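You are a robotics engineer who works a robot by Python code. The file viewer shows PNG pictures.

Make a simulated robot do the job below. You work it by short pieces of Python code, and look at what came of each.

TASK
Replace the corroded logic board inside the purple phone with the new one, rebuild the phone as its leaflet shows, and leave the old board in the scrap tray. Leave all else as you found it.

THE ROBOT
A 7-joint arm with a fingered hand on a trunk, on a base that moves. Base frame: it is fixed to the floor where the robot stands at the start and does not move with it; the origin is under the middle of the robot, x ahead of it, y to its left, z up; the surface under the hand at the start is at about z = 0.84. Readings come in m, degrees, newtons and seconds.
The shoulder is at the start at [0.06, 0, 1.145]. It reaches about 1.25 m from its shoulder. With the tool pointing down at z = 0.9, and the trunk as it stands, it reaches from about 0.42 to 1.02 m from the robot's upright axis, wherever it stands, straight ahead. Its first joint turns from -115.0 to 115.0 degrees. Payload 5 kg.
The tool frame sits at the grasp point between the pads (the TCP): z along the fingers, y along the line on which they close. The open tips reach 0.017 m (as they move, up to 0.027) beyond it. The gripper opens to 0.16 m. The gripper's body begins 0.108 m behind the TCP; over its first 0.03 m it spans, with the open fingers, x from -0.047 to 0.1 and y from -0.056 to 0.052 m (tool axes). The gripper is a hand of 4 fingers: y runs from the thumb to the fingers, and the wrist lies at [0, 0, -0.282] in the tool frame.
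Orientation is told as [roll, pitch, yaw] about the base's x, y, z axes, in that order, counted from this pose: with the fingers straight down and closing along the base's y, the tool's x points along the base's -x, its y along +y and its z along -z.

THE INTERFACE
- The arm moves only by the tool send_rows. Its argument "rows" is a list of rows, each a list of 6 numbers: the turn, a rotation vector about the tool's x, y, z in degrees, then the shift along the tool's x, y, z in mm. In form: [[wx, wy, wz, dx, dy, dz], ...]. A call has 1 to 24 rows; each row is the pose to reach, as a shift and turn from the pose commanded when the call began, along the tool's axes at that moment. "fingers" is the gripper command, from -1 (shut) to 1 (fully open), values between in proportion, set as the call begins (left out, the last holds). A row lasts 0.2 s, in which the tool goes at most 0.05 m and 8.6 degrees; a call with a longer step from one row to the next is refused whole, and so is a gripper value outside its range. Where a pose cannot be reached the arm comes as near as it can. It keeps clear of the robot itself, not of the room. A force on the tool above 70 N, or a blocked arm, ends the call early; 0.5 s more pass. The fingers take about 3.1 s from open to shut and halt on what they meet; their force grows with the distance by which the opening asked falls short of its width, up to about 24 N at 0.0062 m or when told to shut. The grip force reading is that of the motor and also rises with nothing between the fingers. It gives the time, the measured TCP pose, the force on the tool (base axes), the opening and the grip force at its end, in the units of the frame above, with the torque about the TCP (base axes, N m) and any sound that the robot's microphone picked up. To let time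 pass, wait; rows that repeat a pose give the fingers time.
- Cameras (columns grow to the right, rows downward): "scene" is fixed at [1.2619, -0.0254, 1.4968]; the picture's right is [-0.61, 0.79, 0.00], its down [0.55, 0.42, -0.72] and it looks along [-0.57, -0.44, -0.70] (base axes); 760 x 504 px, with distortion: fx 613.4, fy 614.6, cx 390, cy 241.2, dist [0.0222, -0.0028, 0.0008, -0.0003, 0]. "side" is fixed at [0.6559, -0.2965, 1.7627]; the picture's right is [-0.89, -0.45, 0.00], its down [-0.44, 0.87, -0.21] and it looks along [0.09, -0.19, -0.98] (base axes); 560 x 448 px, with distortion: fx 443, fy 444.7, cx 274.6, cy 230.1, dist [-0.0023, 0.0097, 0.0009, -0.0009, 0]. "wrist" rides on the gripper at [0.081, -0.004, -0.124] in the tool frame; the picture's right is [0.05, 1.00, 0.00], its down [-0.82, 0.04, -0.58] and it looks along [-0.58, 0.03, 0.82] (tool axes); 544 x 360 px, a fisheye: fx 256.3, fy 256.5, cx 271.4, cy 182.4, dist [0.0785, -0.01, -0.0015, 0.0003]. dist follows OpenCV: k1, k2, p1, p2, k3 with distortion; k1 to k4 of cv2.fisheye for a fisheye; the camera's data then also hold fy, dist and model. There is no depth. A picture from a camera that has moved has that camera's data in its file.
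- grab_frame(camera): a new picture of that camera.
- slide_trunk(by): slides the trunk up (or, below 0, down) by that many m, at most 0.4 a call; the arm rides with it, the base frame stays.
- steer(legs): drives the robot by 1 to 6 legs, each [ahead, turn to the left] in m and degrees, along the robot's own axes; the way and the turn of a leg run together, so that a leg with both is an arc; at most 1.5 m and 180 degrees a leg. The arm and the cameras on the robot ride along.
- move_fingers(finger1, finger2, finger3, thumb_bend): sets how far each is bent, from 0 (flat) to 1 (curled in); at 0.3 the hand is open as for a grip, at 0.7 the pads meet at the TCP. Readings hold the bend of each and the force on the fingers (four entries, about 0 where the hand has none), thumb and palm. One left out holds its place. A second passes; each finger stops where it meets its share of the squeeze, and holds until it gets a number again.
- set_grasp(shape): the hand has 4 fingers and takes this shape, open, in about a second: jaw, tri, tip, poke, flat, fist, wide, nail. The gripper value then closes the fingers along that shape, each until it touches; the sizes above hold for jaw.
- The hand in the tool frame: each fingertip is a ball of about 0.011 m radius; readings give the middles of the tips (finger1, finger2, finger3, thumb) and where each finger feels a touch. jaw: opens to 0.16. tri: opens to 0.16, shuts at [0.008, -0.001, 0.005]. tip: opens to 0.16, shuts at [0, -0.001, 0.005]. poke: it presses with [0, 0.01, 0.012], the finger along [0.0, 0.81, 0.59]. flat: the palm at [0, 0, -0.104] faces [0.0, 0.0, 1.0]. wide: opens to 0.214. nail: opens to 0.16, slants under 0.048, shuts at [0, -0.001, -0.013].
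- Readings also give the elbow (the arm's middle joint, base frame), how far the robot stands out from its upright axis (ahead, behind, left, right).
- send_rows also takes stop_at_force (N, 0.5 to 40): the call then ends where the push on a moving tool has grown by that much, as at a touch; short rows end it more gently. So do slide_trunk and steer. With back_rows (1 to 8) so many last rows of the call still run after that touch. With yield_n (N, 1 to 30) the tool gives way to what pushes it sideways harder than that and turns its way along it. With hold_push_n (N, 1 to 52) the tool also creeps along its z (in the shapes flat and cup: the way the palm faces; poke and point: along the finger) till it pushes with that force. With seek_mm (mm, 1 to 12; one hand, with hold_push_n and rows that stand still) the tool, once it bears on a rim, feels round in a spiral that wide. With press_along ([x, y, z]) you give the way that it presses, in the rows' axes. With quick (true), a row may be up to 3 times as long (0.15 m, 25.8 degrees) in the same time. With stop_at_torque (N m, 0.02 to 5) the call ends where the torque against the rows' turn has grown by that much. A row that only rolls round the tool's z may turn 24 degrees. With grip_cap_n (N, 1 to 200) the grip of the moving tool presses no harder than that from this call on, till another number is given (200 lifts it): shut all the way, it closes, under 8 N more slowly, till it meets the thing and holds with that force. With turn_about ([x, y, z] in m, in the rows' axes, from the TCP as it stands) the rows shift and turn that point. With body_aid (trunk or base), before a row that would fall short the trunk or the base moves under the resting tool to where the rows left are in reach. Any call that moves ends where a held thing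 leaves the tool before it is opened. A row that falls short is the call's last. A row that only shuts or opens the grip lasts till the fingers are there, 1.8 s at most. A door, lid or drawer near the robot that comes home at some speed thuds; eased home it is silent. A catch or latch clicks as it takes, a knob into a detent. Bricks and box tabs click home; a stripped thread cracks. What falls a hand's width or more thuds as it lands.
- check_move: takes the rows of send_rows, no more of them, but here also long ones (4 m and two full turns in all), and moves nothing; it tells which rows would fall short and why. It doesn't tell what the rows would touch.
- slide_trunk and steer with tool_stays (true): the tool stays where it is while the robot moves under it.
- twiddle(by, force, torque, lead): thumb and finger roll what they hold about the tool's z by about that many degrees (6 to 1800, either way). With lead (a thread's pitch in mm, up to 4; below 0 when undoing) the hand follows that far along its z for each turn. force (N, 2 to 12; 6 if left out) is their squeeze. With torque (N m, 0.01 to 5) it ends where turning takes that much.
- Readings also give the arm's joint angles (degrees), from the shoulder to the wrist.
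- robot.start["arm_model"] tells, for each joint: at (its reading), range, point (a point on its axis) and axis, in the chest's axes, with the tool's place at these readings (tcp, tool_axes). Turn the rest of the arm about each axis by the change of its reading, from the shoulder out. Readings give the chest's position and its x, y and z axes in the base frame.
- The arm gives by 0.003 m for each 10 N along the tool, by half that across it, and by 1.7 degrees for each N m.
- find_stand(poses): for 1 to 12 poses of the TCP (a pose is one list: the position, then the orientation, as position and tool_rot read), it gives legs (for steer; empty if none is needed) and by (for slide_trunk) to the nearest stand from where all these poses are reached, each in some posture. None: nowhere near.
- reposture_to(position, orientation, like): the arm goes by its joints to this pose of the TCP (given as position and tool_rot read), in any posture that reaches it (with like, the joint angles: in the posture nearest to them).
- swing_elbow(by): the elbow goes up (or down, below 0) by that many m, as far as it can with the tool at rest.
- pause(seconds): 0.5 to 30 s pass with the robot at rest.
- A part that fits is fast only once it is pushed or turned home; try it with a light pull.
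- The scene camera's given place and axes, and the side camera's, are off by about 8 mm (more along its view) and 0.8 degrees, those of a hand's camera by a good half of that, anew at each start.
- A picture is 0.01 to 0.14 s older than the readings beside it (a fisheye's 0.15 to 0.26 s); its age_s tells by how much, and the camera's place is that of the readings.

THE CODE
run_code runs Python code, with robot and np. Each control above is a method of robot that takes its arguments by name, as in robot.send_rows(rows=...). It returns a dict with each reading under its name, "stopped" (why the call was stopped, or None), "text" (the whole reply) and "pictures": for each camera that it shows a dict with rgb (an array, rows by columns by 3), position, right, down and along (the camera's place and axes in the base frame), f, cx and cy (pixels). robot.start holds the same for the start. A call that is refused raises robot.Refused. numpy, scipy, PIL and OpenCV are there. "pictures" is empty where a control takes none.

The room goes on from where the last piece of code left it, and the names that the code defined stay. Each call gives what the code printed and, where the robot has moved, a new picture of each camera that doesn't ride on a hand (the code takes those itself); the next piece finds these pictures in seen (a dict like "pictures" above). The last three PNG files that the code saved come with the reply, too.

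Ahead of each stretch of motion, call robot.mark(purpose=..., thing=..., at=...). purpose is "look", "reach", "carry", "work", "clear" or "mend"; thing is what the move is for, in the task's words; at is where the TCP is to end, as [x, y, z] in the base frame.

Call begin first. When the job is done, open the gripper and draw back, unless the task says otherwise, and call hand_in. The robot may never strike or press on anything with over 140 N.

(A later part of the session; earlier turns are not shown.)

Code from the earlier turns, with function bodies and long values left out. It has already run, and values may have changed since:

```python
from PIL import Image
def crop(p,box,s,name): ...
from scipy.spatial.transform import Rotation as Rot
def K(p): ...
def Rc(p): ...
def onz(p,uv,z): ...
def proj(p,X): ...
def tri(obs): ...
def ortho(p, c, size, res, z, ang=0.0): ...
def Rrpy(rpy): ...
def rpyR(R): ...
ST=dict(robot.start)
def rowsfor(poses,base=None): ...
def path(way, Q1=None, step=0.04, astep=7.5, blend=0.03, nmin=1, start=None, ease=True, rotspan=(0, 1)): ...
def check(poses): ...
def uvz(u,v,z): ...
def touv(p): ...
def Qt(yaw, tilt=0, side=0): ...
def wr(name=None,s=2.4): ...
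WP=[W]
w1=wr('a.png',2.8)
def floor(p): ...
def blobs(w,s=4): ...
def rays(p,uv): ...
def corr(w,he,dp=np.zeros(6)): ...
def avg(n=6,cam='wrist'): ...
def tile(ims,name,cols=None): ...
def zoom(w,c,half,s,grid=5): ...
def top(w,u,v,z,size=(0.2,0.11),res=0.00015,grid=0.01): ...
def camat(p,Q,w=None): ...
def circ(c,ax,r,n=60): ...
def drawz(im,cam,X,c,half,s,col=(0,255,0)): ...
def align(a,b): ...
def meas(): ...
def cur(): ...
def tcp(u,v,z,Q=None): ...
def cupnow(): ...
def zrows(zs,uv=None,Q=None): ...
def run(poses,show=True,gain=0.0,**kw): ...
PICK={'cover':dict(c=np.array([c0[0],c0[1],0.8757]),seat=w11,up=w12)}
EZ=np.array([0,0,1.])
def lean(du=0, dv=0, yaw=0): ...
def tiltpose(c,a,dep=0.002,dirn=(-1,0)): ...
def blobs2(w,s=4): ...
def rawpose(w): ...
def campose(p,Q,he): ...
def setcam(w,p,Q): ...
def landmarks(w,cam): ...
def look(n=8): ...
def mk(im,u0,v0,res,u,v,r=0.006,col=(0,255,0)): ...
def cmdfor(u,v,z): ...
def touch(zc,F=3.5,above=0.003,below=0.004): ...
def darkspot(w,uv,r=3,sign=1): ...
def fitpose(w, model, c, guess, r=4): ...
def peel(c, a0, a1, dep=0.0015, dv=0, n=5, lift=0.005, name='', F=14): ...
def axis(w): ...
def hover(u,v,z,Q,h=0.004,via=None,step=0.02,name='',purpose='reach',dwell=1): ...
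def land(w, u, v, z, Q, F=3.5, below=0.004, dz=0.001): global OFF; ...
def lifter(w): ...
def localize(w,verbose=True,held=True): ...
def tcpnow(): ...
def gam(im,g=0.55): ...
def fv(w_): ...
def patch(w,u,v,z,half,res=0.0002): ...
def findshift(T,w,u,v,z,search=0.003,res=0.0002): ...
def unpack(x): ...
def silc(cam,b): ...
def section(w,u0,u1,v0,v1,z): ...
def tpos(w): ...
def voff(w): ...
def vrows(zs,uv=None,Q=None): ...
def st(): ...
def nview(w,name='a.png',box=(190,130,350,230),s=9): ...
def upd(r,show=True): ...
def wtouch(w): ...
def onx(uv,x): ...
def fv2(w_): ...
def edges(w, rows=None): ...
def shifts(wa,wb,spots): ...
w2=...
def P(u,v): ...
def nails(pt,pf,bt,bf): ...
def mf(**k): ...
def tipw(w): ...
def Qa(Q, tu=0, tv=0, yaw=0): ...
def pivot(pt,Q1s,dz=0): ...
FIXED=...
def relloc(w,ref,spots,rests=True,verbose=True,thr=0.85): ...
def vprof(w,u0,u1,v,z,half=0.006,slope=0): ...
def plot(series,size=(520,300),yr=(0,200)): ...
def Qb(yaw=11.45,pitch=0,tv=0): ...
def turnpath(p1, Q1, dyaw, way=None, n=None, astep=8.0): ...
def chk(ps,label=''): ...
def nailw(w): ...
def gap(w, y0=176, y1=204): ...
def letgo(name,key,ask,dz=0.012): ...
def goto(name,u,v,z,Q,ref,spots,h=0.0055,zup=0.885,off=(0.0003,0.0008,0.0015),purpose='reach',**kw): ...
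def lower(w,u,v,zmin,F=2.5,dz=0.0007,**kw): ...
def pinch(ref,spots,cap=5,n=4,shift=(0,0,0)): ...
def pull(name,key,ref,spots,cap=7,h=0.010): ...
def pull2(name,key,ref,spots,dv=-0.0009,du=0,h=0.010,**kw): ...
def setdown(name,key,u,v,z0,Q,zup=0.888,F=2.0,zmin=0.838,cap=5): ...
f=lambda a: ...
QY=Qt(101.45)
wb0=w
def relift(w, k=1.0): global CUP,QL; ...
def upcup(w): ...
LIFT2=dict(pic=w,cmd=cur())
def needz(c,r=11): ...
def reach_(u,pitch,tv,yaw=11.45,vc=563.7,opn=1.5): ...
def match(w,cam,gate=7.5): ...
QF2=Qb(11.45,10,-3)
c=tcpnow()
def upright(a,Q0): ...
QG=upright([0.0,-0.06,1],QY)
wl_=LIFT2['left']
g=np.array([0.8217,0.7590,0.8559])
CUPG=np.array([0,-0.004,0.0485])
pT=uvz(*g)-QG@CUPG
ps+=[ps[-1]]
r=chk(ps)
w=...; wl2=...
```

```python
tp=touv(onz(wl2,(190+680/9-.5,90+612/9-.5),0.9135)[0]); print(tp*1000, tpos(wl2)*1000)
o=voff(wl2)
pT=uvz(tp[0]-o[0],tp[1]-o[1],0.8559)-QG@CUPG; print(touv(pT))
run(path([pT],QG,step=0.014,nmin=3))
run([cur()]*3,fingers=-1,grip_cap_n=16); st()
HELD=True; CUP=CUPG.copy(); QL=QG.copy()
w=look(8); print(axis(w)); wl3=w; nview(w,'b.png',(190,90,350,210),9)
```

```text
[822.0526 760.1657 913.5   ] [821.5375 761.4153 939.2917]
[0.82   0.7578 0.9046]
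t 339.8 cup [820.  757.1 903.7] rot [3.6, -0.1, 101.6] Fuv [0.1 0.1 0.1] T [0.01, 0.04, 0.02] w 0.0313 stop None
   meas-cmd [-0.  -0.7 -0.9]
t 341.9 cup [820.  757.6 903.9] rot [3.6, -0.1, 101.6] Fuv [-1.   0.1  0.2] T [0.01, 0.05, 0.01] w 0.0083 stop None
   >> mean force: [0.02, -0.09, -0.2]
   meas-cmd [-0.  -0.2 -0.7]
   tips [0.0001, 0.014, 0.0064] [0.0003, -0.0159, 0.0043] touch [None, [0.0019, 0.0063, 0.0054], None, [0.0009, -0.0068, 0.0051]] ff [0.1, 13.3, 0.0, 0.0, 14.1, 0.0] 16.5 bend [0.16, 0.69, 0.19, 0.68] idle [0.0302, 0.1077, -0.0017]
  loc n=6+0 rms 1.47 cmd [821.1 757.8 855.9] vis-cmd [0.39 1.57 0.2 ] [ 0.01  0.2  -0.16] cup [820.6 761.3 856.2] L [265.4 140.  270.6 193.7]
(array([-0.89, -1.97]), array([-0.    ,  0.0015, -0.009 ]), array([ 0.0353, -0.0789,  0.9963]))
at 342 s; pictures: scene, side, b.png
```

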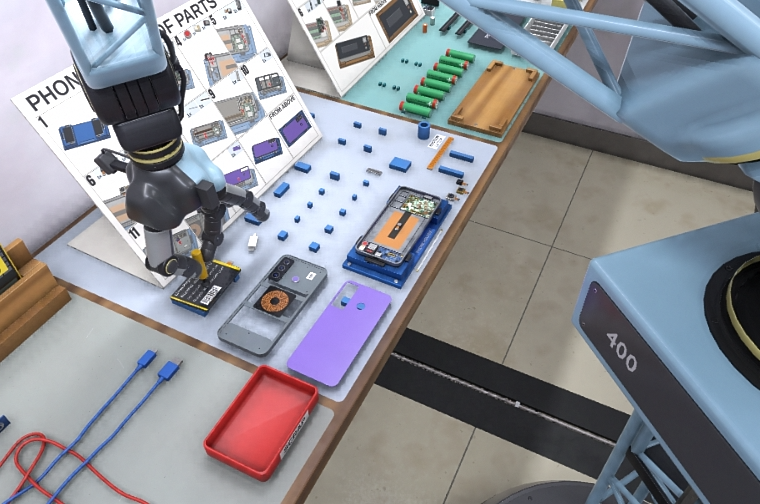

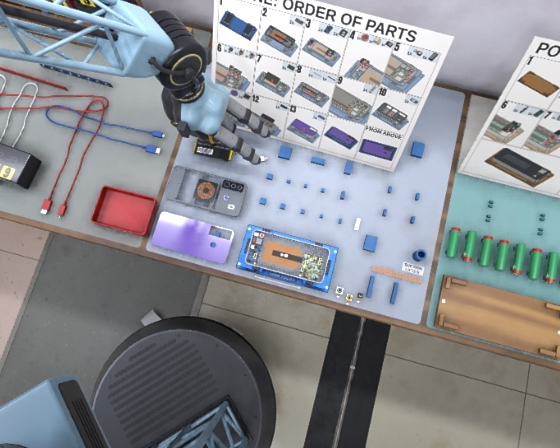

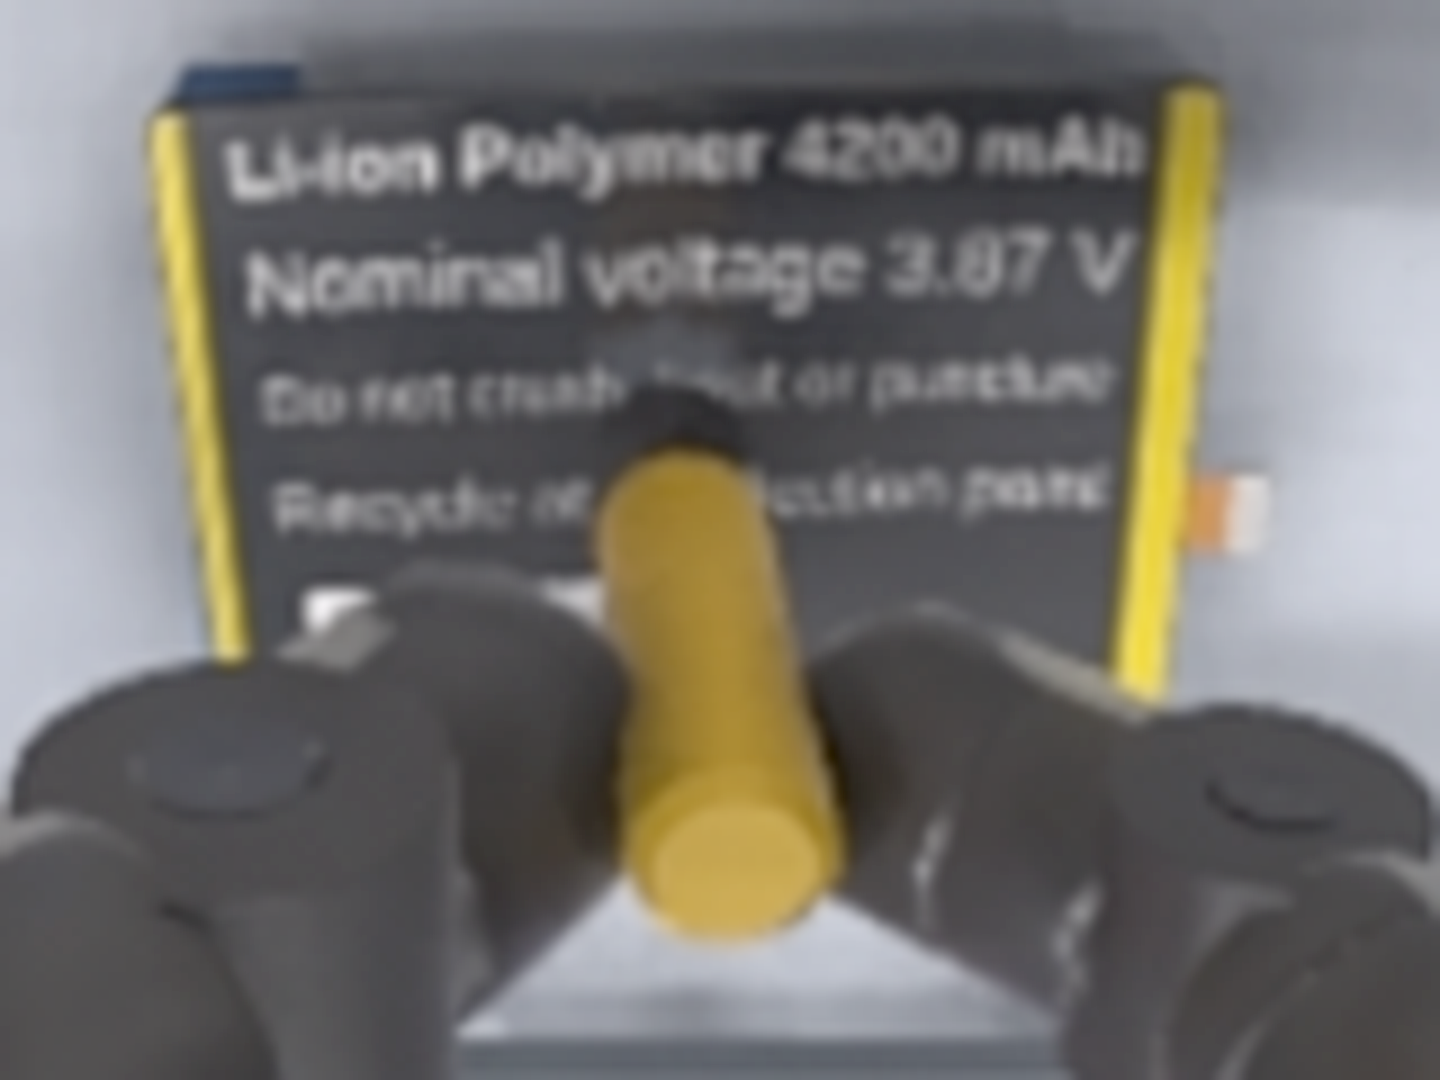

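```python
CUP=wl3['cupt']*[0.5,1,1]; c=cupnow(); print(CUP,c)
peel(c,0,15,dep=0.0015,name='battery')
w=look(8); print(axis(w)); PICK['battery'].update(left=w); nview(w,'a.png',(150,70,400,210),6)
```

```text
[ 0.001  -0.003   0.0485] [0.8202 0.7588 0.856 ]
t 343.6 cup [820.7 757.9 855.9] rot [18.5, 0.1, 101.4] Fuv [-0.2  0.8  1.2] T [0.04, 0.01, -0.03] w 0.0083 stop None
   meas-cmd [ 0.6 -0.9 -0.1]
t 344.4 cup [820.3 758.7 862.5] rot [18.5, 0.1, 101.5] Fuv [-0.3  0.5 -1.1] T [0.01, -0.01, -0.02] w 0.0083 stop None
   meas-cmd [ 0.2 -0.2  0.1]
[0.0, 13.8, 0.0, 0.0, 14.5, 0.0] [None, [0.001, 0.0078, 0.0052], None, [0.001, -0.0062, 0.0047]] [0.26, 0.69, 0.25, 0.68]
  loc n=11+0 rms 1.60 cmd [820.2 758.8 862.5] vis-cmd [-0.24  3.81 -0.89] [-0.12  0.07 -0.14] cup [820.6 763.9 861.4] L [264.5 139.5 272.7 193.3]
(array([12.09, -2.13]), array([ 0.0003,  0.0026, -0.009 ]), array([ 0.0359, -0.1104,  0.9932]))
at 344 s; pictures: scene, side, a.png
```

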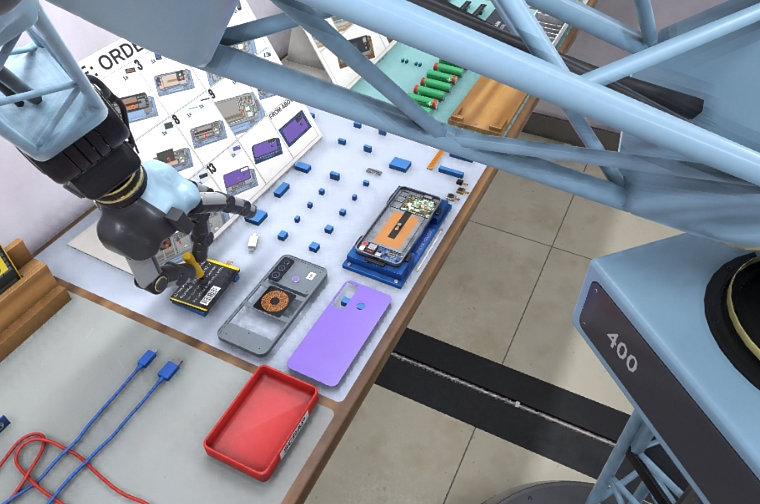

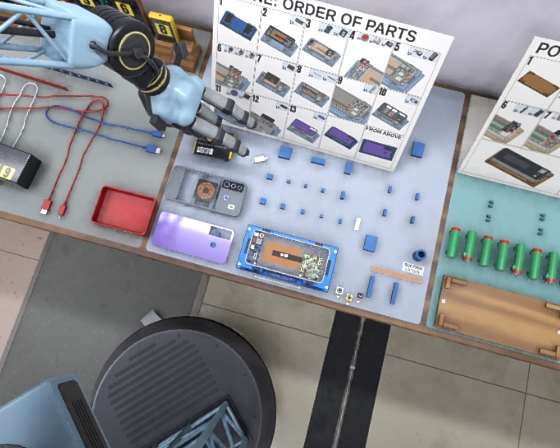

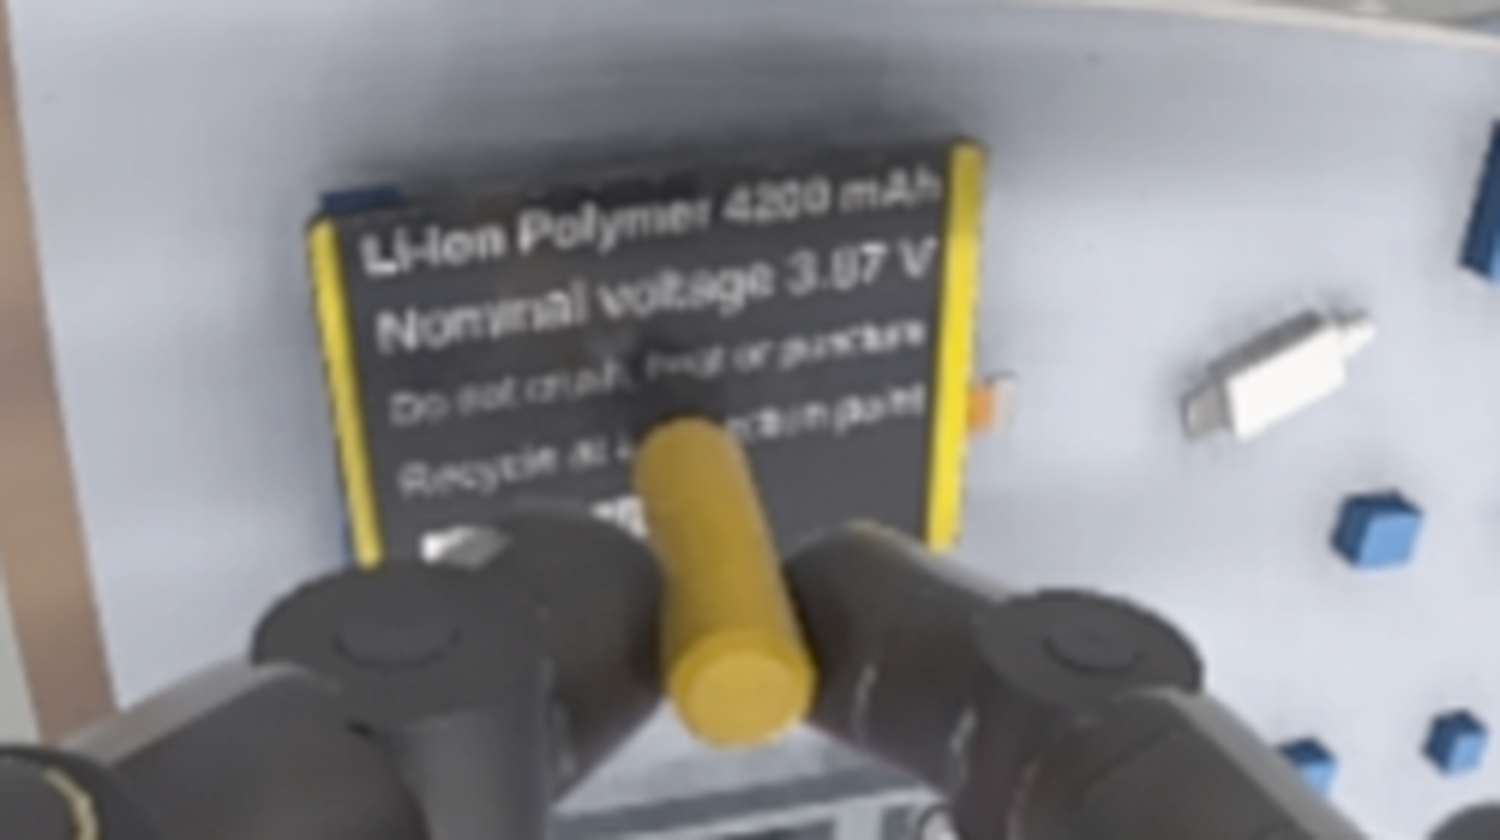

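```python
def relift(w,Q0=None):
    global CUP,QL
    _,A,a=axis(w); CUP=w['cupt'].copy(); QL=upright([a[0]-0.028,a[1],a[2]],QY if Q0 is None else Q0); upcup(w)
relift(w); print(CUP)
OFF=np.array([0.0,0.0012,-0.0005]); c=cupnow()
w=hover(0.5505,0.555,0.8695,QL,h=0.005,via=[(c[0]-0.01,c[1]-0.008,0.885),(0.575,0.575,0.890)],step=0.035,name='old board')
SPB=[s for s in FIXED if s[0]>0.65 or s[0]<0.53]+[(0.5185,0.5755,0.868,0.003),(0.5455,0.601,0.868,0.005),(0.655,0.601,0.868,0.005),(0.502,0.609,0.8498,0.004),(0.481,0.5235,0.848,0.006)]
relloc(w,wb0,SPB); upcup(w); print(axis(w)); wo0=w
crop(w,(0,0,544,360),2.5,'a.png')
Image.fromarray(gam(top(w,0.55,0.56,0.869,size=(0.08,0.085),res=0.00008,grid=0.005),0.8)).save('b.png')
```

```text
cup [820.59 763.95 861.35] cmd [820.83 760.13 862.24]
[ 0.0024 -0.0037  0.0485]
t 348.3 cup [550.2 554.4 877. ] rot [6.3, -0.7, 101.1] Fuv [ 0.7 -0.2  0.5] T [0.04, 0.01, -0.01] w 0.0068 stop None
   meas-cmd [-0.4  0.8  2. ]
  loc n=2+0 rms 0.36 cmd [550.5 553.8 875. ] vis-cmd [-0.25  1.67  2.31] [ 0.17  0.03 -0.22] cup [549.3 555.9 877.4] L [265.8 139.1 271.8 193.7]
  rel n=1+9 rms 2.30 tcp [551.78 553.35 924.64] vis-cmd [-0.36  1.55  1.  ] [ 0.18  0.05 -0.29]
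   cup [549.17 555.61 876.1 ] cmd [550.5 553.8 875. ]
(array([ 1.41, -2.12]), array([ 0.    ,  0.0022, -0.009 ]), array([ 0.0484, -0.0863,  0.9951]))
at 348 s; pictures: scene, side, a.png, b.png
```

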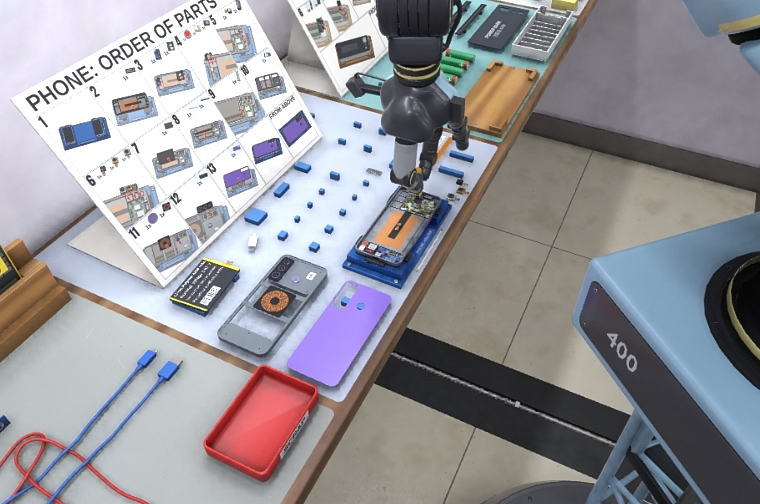

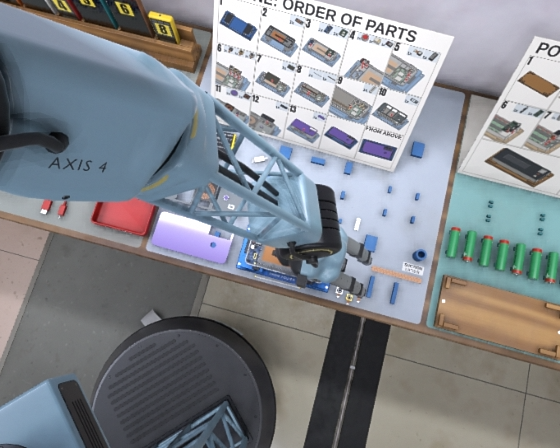

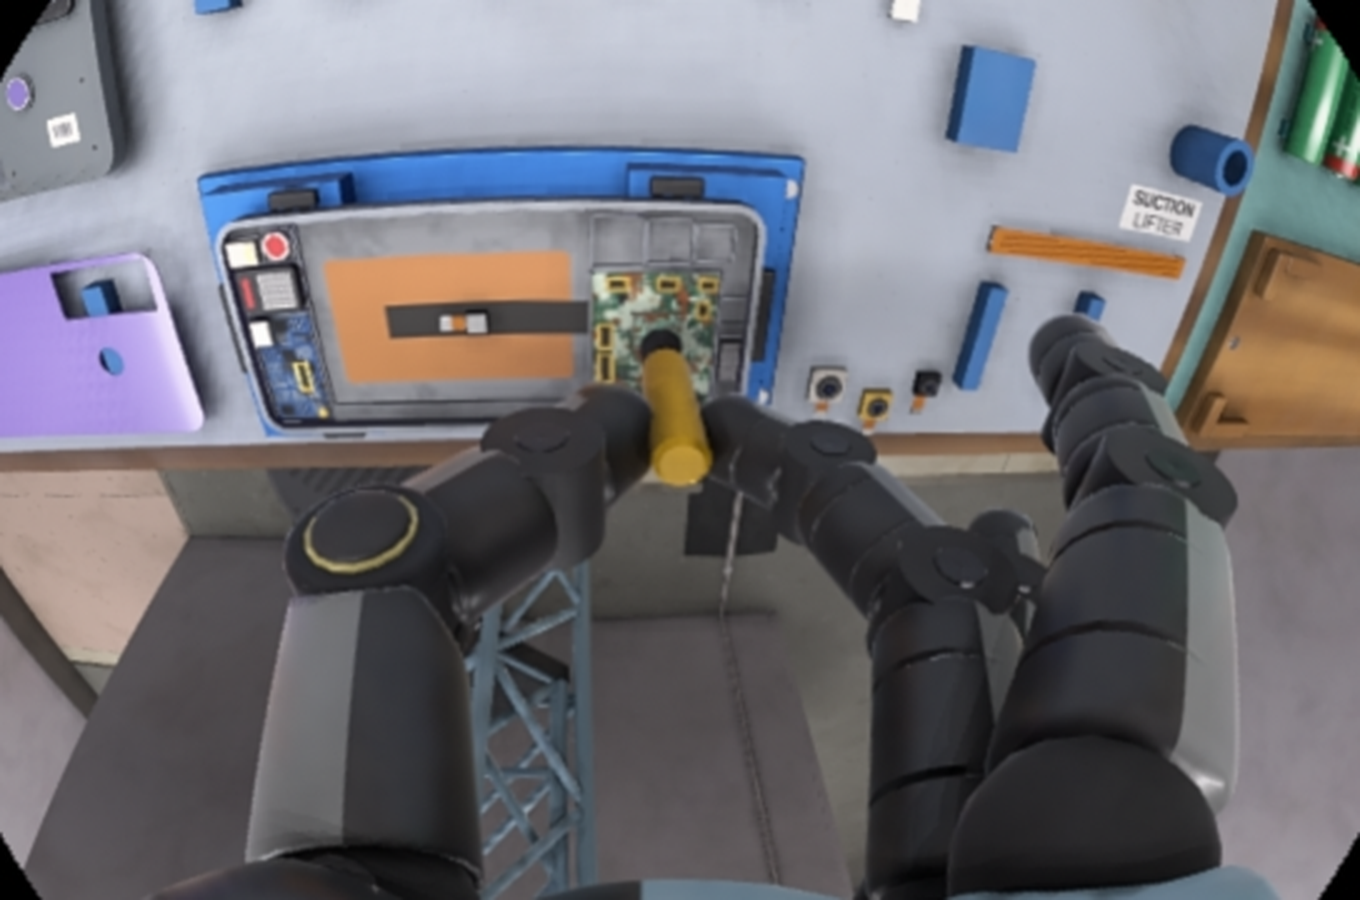

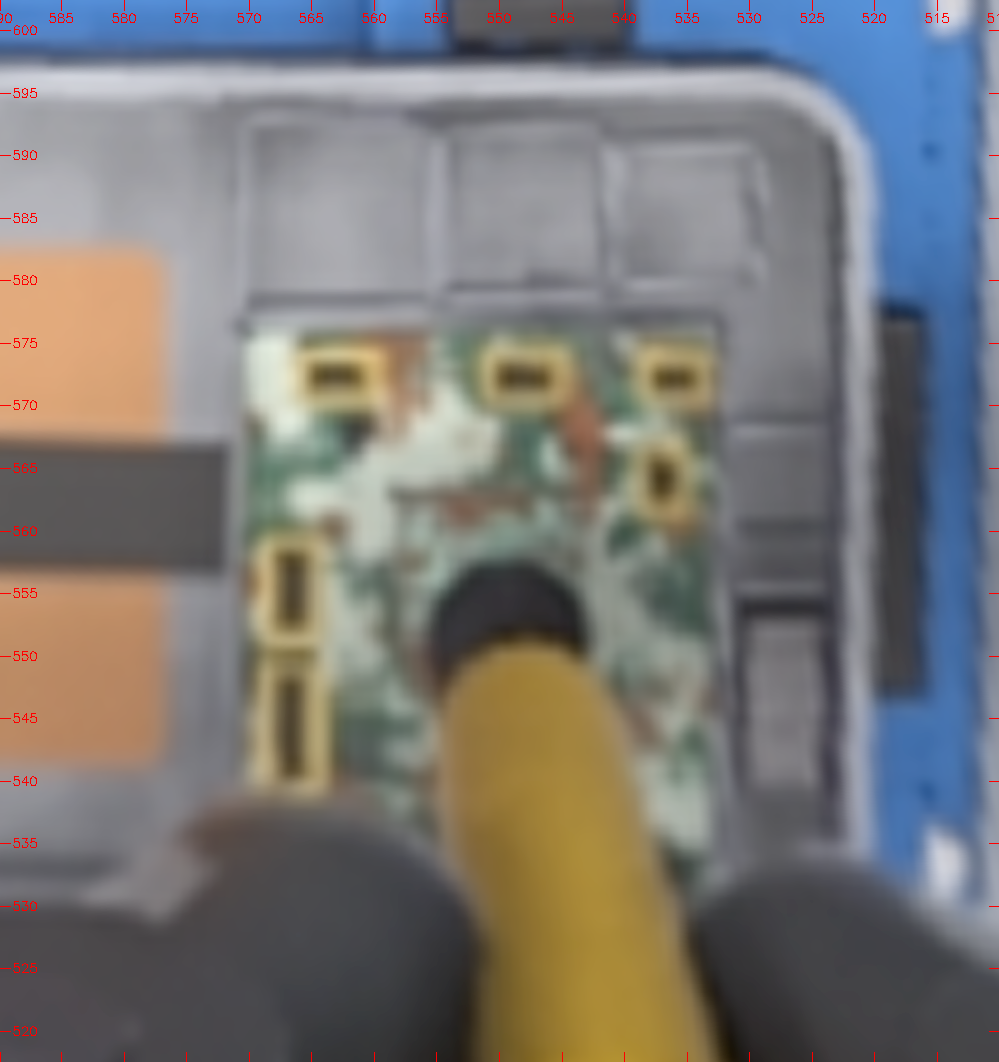

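```python
relift(wo0)
r=land(wo0,0.5504,0.5552,0.8695,QL,F=3.5,below=0.005); st()
c=cupnow()
robot.mark(purpose='work',thing='old board',at=list(tcp(c[0],c[1],c[2]+0.012)))
r=run(zrows([c[2]-0.0006,c[2]-0.0011,c[2]-0.0011]))
w=look(8); relloc(w,wo0,SPB); upcup(w); print(axis(w)); PICK['board']=dict(hover=wo0,pressed=w,pressedcmd=cur(),Q=QL.copy(),CUP=CUP.copy())
if r['force'][2]>2.0:
    r=run(zrows(c[2]+np.array([0.0,0.001,0.002,0.003,0.004,0.005,0.0065,0.009,0.012,0.012])),stop_at_force=16); st()
    w=look(8); relloc(w,wo0,SPB); upcup(w); PICK['board'].update(up=w); print(axis(w))
nview(w,'b.png',(190,70,350,200),9)
```

```text
cup [549.17 555.61 876.1 ] cmd [549.55 554.23 875.1 ]
t 350.7 cup [549.9 554.1 868.4] rot [4.9, -1.3, 101.5] Fuv [-0.3 -1.4  1.9] T [0.02, 0.01, -0.01] w 0.0068 stop stopped in row 9: the force on the tool changed by as much as was asked; the commanded pose now lies on the row's line, as far along as the tool got
   >> stopped in row 9: the force on the tool changed by as much as was asked; the commanded pose now lies on the row's line, as far along as the tool got
   tips [0.0001, 0.014, 0.0064] [0.0001, -0.0156, 0.0045] touch [None, [0.0016, 0.0066, 0.0048], None, [0.0014, -0.0061, 0.0051]] ff [0.0, 14.4, 0.1, 0.0, 15.0, 0.0] 15.3 bend [0.26, 0.69, 0.25, 0.68] idle [0.0297, 0.0947, 0.0038]
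t 351.3 cup [549.8 554.3 868.3] rot [4.9, -1.4, 101.5] Fuv [-0.8 -1.5  3.2] T [-0.03, -0.02, 0.0] w 0.0068 stop None
   meas-cmd [-1.   0.9  0.1]
  loc n=2+0 rms 0.23 cmd [550.8 553.8 867.3] vis-cmd [0.07 1.83 2.81] [ 0.22 -0.07 -0.01] cup [550.8 555.2 870.1] L [265.8 139.6 271.8 193.8]
  rel n=2+14 rms 2.22 tcp [552.25 553.43 917.36] vis-cmd [0.05 1.43 1.46] [0.15 0.1  0.02]
   cup [550.75 554.7  868.76] cmd [550.78 553.82 867.29]
(array([ 0.08, -1.11]), array([-0.0001,  0.0022, -0.009 ]), array([ 0.0427, -0.0861,  0.9954]))
t 353.7 cup [550.2 554.8 880.7] rot [4.9, -1.4, 101.5] Fuv [-0.3 -0.1 -0.6] T [-0.01, 0.01, 0.0] w 0.0064 stop None
   >> heard: pop
   meas-cmd [-0.6  1.2  0.3]
   tips [0.0001, 0.014, 0.0064] [0.0001, -0.0156, 0.0045] touch [None, [0.002, 0.0053, 0.0053], None, [0.0016, -0.0061, 0.0055]] ff [0.1, 13.7, 0.0, 0.0, 14.2, 0.0] 16.0 bend [0.26, 0.69, 0.25, 0.68] idle [0.0297, 0.0947, 0.0038]
  loc n=2+0 rms 0.19 cmd [550.8 553.8 880.4] vis-cmd [-0.28  1.15 -0.2 ] [ 0.2  -0.04  0.04] cup [550.2 555.2 880.2] L [266.3 138.9 271.2 193.4]
  rel n=2+13 rms 1.71 tcp [551.91 552.98 927.6 ] vis-cmd [-0.29  0.97 -1.4 ] [0.22 0.02 0.02]
   cup [550.17 554.81 879.01] cmd [550.78 553.82 880.39]
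(array([ 0.68, -1.43]), array([ 0.0002,  0.0018, -0.009 ]), array([ 0.0492, -0.0741,  0.996 ]))
at 354 s; pictures: scene, side, b.png
```

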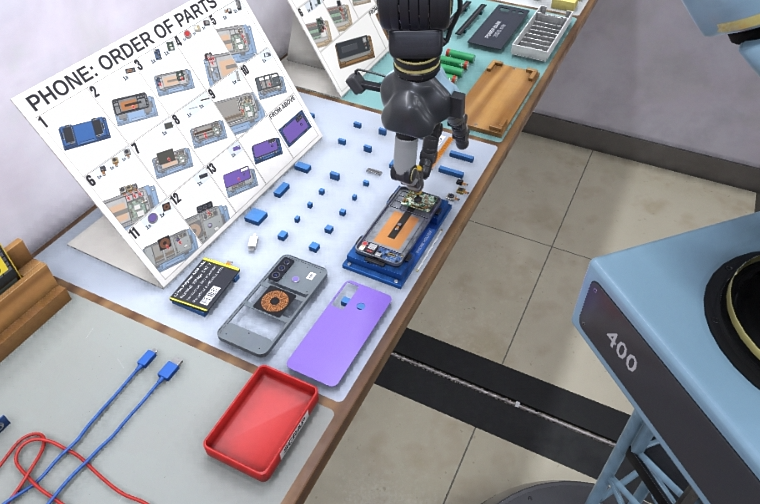

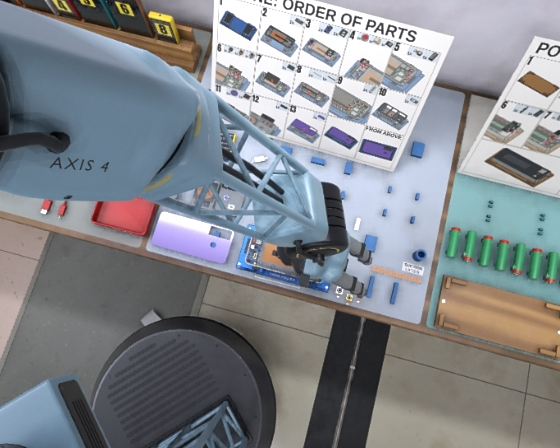

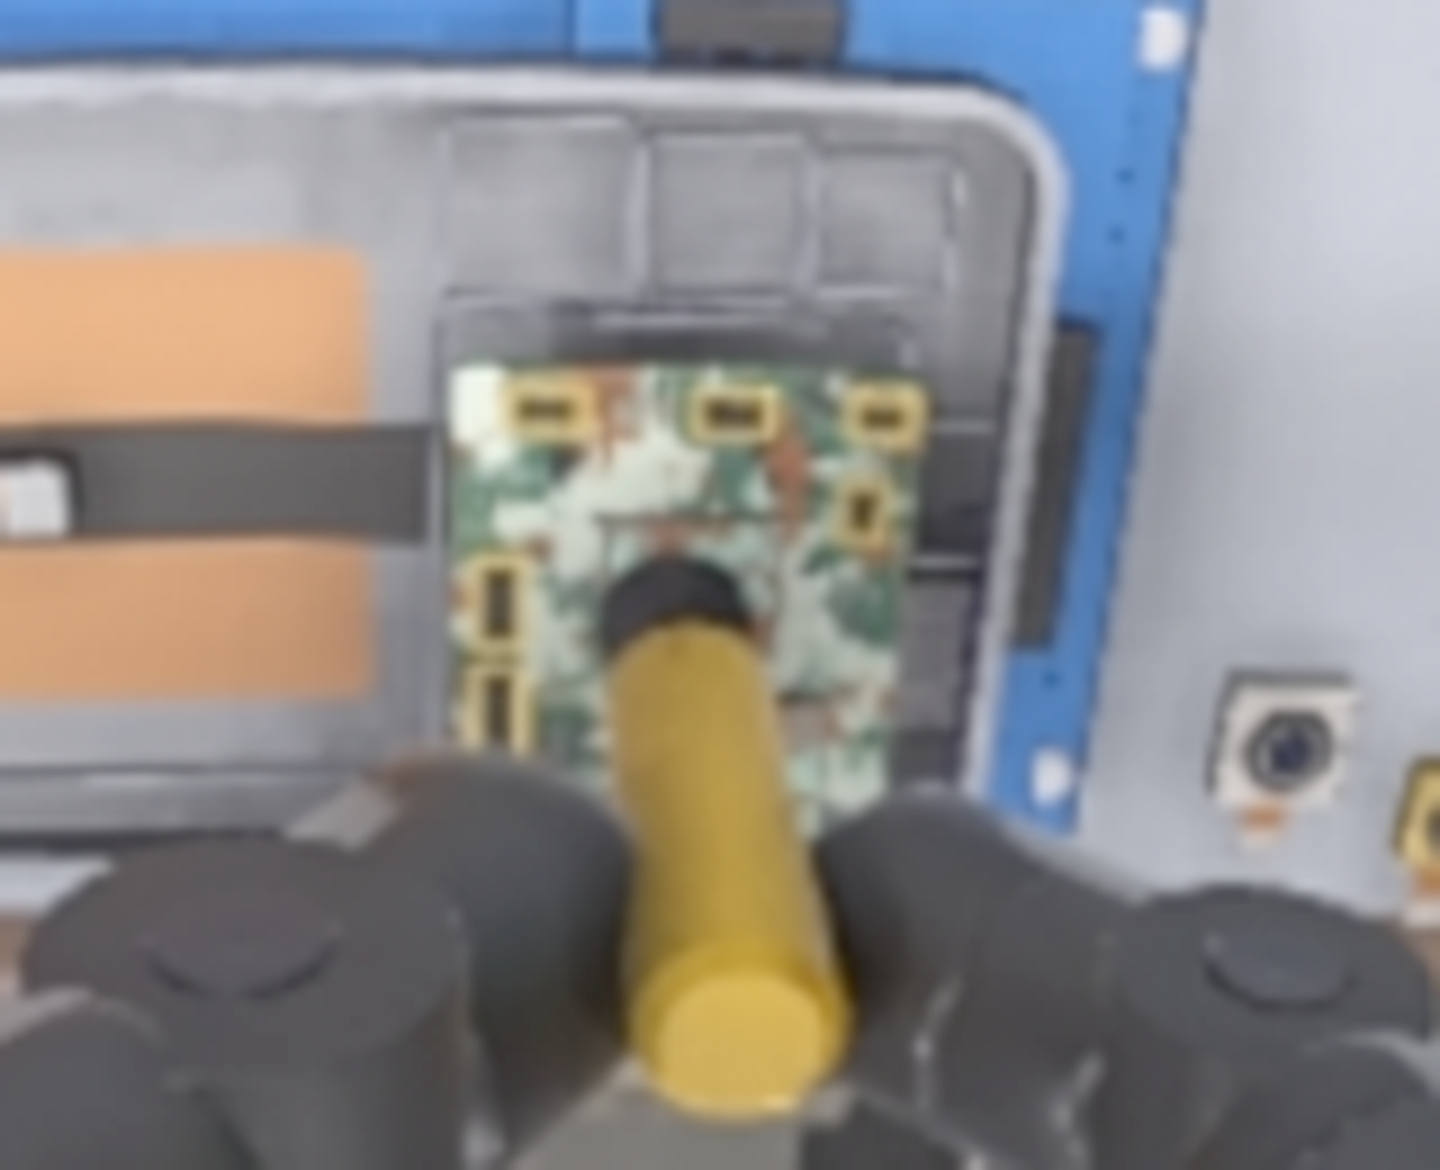

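```python
Sc=seen['scene']; print(touv(onz(Sc,np.array([(262,364),(321,390),(268,481),(203,443)]),0.867))*1000)
print(touv(onz(PICK['battery']['hover'],(12,130),0.867))*1000)
c=cupnow(); g=cmdfor(0.96,0.572,0.855)
ps=path([tcp(c[0]+0.01,c[1],0.895),tcp(0.93,g[1],0.895),tcp(g[0],g[1],0.880),tcp(g[0],g[1],0.859)],QL,step=0.04,blend=0.02)
r=chk(ps+[(tcp(g[0],g[1],0.85,lean(15)),lean(15))])
if 'every row' in r['text']:
    robot.mark(purpose='carry',thing='old board',at=list(tcp(g[0],g[1],0.849)))
    run(ps+ps[-1:]); print(ST['elbow'],ST['joint angles'])
    w=look(8); crop(w,(0,0,544,360),2.5,'a.png'); wt1=w
```

```text
[[ 910.3674  607.0596  867.    ]
 [ 910.1204  523.7161  867.    ]
 [1028.39    517.5472  867.    ]
 [1024.0976  605.8752  867.    ]]
[[879.1058 569.9925 867.    ]]
 every row is in reach
t 357.7 cup [959.9 570.1 861. ] rot [4.9, -1.4, 101.5] Fuv [ 0.3  0.1 -1.2] T [0.01, 0.01, -0.01] w 0.0077 stop None
   meas-cmd [-0.5 -0.4  2. ]
[1.1456, -0.1764, 1.6081] [4.3, 42.1, -29.7, 130.4, 47.2, 20.6, 62.4]
  loc n=0+0 rms 0.00 cmd [960.4 570.6 859. ] vis-cmd [-0.95 -0.55  2.36] [0.28 0.06 0.07] cup [958.8 570.8 861.4] L [266.7 138.3 268.1 192.7]
at 358 s; pictures: scene, side, a.png
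```

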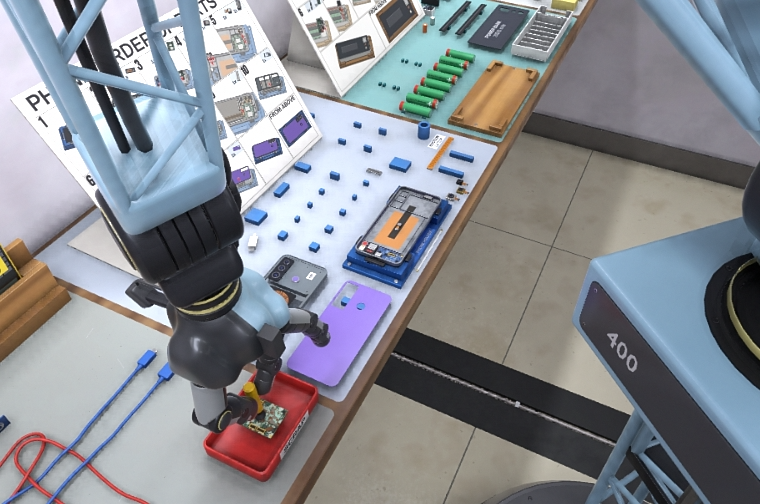

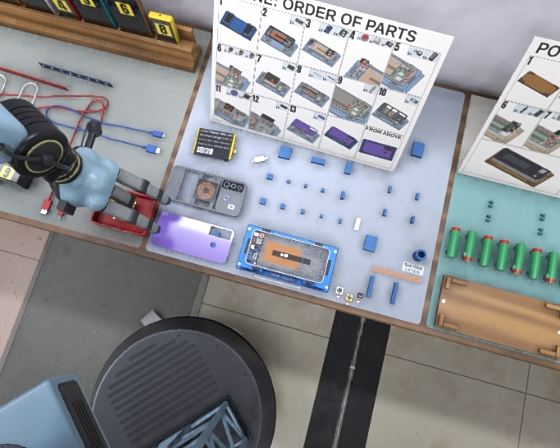

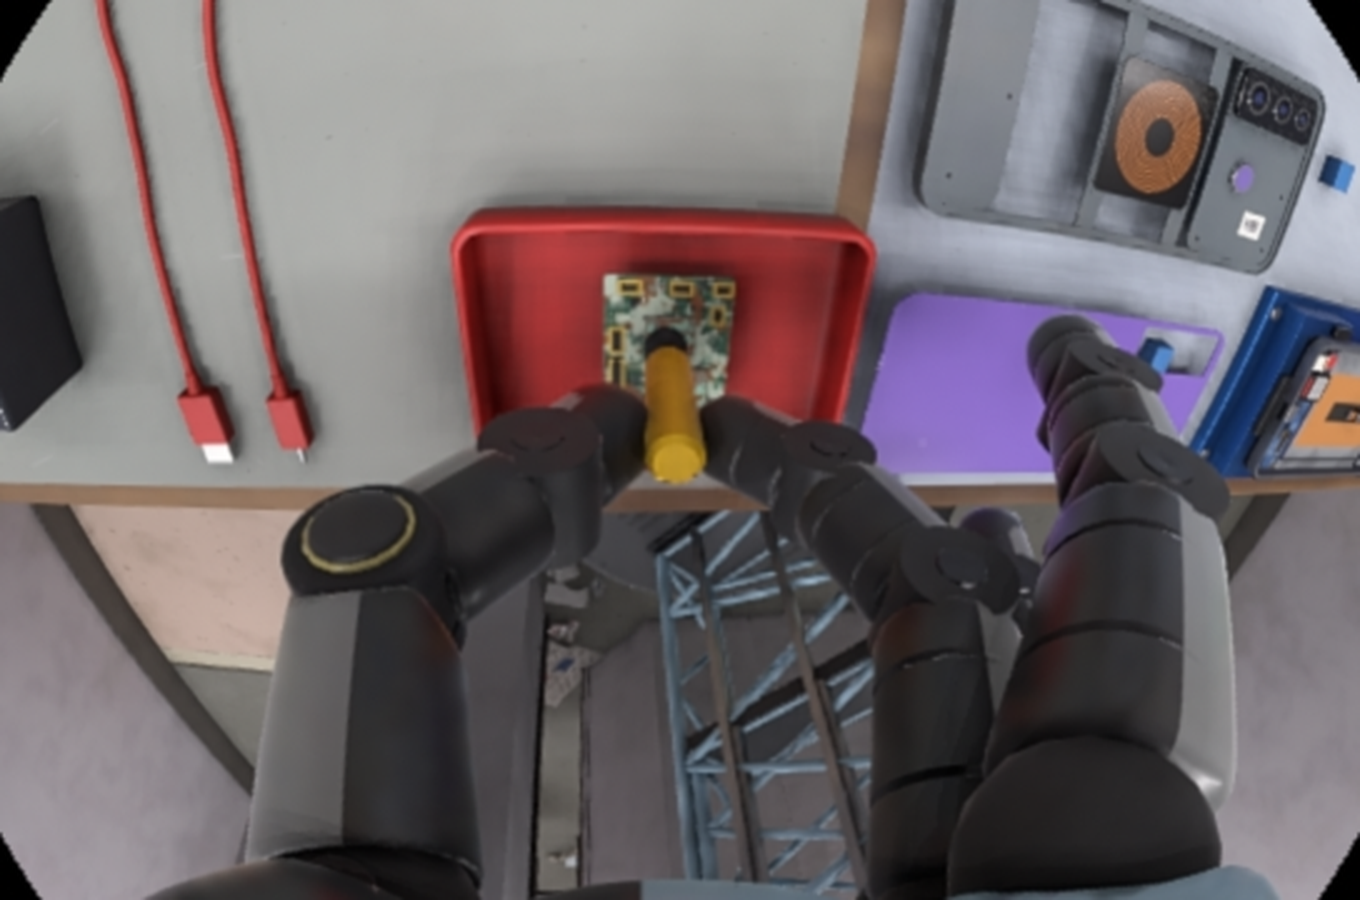

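```python
print(axis(wt1)); c=cupnow()
r=run(zrows(np.arange(c[2]-0.0015,0.842,-0.0012)),stop_at_force=3.2); st()
if r['stopped']:
    c=cupnow(); peel(c,0,15,dep=0.0022,name='old board')
    w=look(8); print(axis(w)); nview(w,'b.png',(150,60,400,210),6)
```

```text
(array([ 2.76, -1.47]), array([ 0.0006,  0.0001, -0.009 ]), array([ 0.051 , -0.0381,  0.998 ]))
t 360.6 cup [961.2 570.7 847.7] rot [4.9, -1.3, 101.5] Fuv [-1.2  0.5  0. ] T [0.02, 0.01, 0.05] w 0.0076 stop stopped in row 12: the force on the tool changed by as much as was asked; the commanded pose now lies on the row's line, as far along as the tool got
   >> stopped in row 12: the force on the tool changed by as much as was asked; the commanded pose now lies on the row's line, as far along as the tool got
   tips [0.0001, 0.014, 0.0064] [0.0004, -0.0159, 0.004] touch [None, [0.0023, 0.0052, 0.0043], None, [0.0021, -0.0061, 0.005]] ff [0.0, 8.2, 0.0, 0.0, 8.7, 0.1] 9.6 bend [0.27, 0.69, 0.27, 0.68] idle [0.0293, 0.0947, 0.0045]
t 362.3 cup [959.5 568.6 847.9] rot [19.9, -1.3, 101.0] Fuv [1.3 0.6 6.2] T [-0.02, -0.04, -0.02] w 0.0076 stop None
   meas-cmd [-1.4 -2.  -0.9]
t 363.1 cup [960.7 569.1 854.1] rot [19.9, -1.3, 101.1] Fuv [-1.1  0.7 -0.2] T [0.02, -0.01, 0.03] w 0.0083 stop None
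   meas-cmd [ 0.2 -1.3 -0.1]
[0.0, 6.9, 0.1, 0.0, 7.0, 0.0] [None, [0.0018, 0.0059, 0.005], None, [0.0024, -0.0059, 0.0052]] [0.28, 0.69, 0.28, 0.68]
  loc n=8+0 rms 0.74 cmd [960.4 570.6 854.2] vis-cmd [0.05 0.3  1.42] [ 0.01  0.02 -0.1 ] cup [959.1 572.1 856.1] L [267.8 137.8 267.9 191.9]
(array([18.32, -1.62]), array([ 0.0011, -0.0001, -0.009 ]), array([ 0.0496, -0.0228,  0.9985]))
at 363 s; pictures: scene, side, b.png
```

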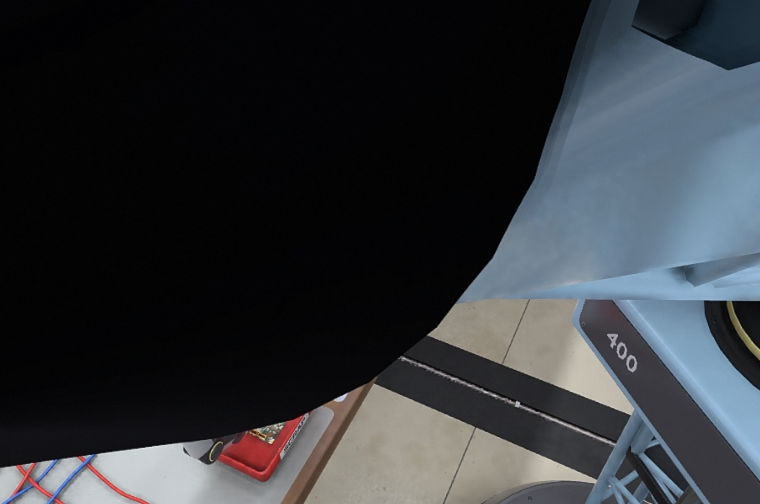

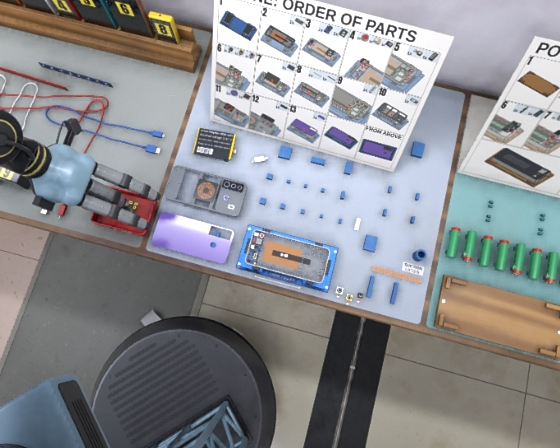

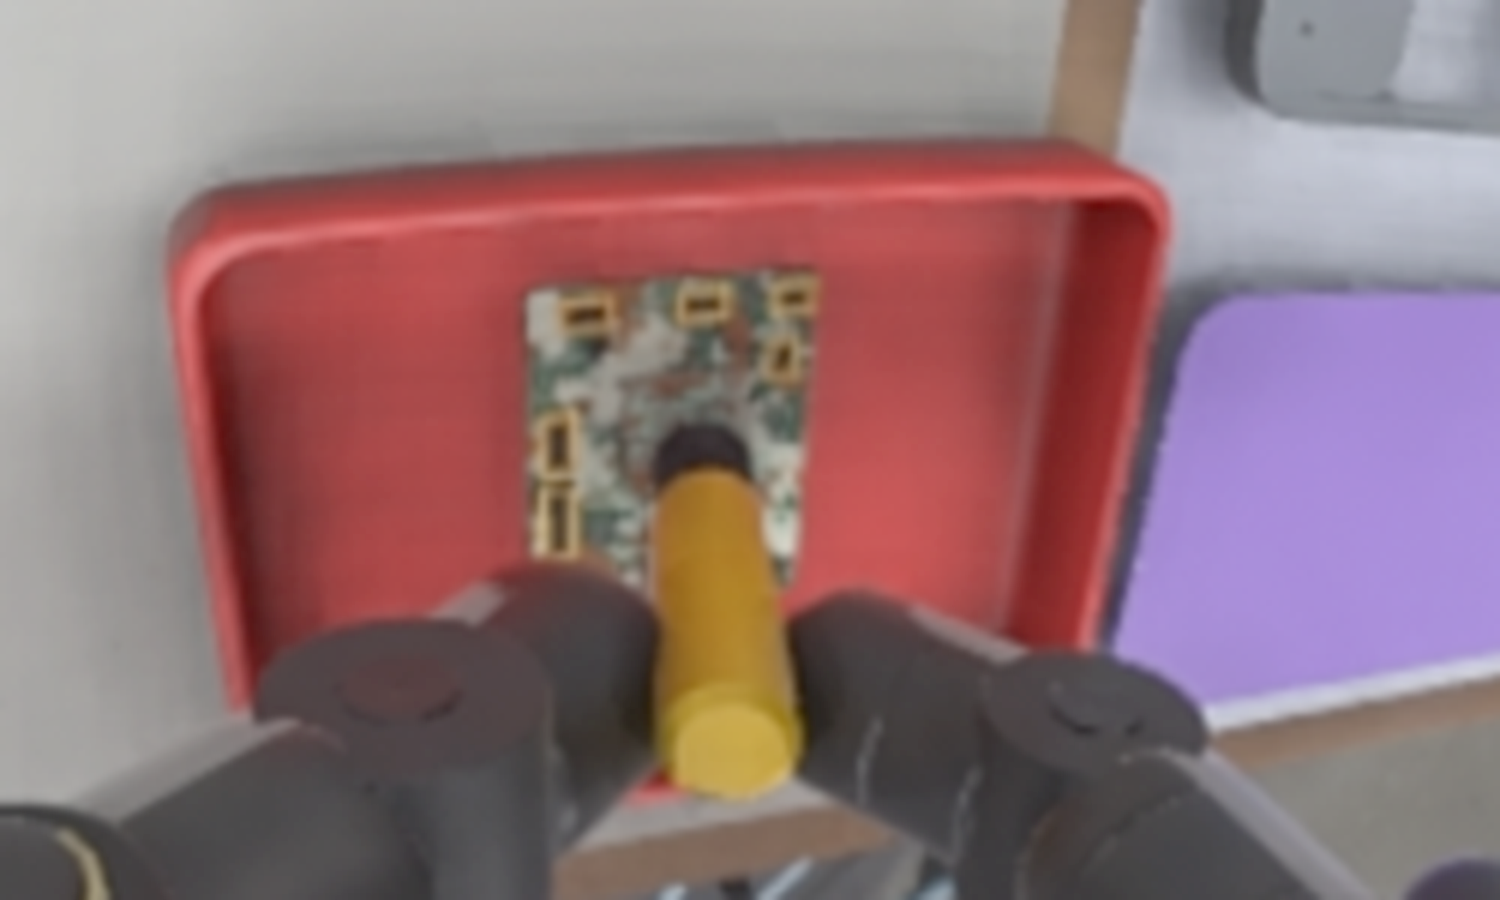

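```python
print(ST['elbow'],ST['joint angles'],ST['finger_force'])
X=uvz(1.466,0.784,0.845)
for nm in ['w1','w2','w3','w4','w5','w6','W','wr']:
    p=globals().get(nm)
    if isinstance(p,dict) and 'rgb' in p: print(nm,touv(p['position']).round(3),proj(p,X).round(0))
for i,p in enumerate(WP[:12]): print(i,touv(p['position']).round(3),proj(p,X).round(0))
print(proj(robot.start['pictures']['side'],X),proj(robot.start['pictures']['wrist'],X))
crop(w1,(0,0,544,360),2.7,'a.png'); crop(w2,(0,0,544,360),2.7,'b.png')
```

```text
[1.2638, -0.0855, 1.5356] [-16.7, 53.5, -44.5, 126.0, 39.7, 27.9, 80.9] 7.3
w1 [0.278 0.42  1.356] [[610. 110.]]
w3 [0.859 0.488 1.146] [[423. 293.]]
w4 [0.598 0.491 1.107] [[577. 233.]]
w5 [0.338 0.548 1.082] [[620. 217.]]
w6 [0.337 0.551 1.019] [[635. 227.]]
W [0.272 0.516 1.157] [[249. 370.]]
0 [0.272 0.516 1.157] [[249. 370.]]
1 [0.278 0.42  1.356] [[610. 110.]]
2 [0.837 0.414 1.315] [[251. 191.]]
3 [0.859 0.488 1.146] [[423. 293.]]
4 [0.598 0.491 1.107] [[577. 233.]]
5 [0.338 0.548 1.082] [[620. 217.]]
6 [0.337 0.551 1.019] [[635. 227.]]
7 [0.337 0.55  1.018] [[635. 228.]]
8 [0.337 0.55  1.061] [[627. 219.]]
9 [0.593 0.468 1.052] [[576. 236.]]
10 [0.593 0.47  1.047] [[577. 237.]]
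11 [0.595 0.47  1.048] [[581. 237.]]
[[-54.6923  64.1628]] [[251.2303 369.0003]]
Traceback (most recent call last):
  File "code180", line 8, in <module>
    crop(w1,(0,0,544,360),2.7,'a.png'); crop(w2,(0,0,544,360),2.7,'b.png')
                                        ~~~~^^^^^^^^^^^^^^^^^^^^^^^^^^^^^^
  File "code1", line 15, in crop
    im=im.resize((int(im.width*s),int(im.height*s)),Image.LANCZOS); im.save(name); return im
                                                                    ~~~~~~~^^^^^^
OSError: cannot write mode F as PNG
at 363 s; pictures: a.png
```

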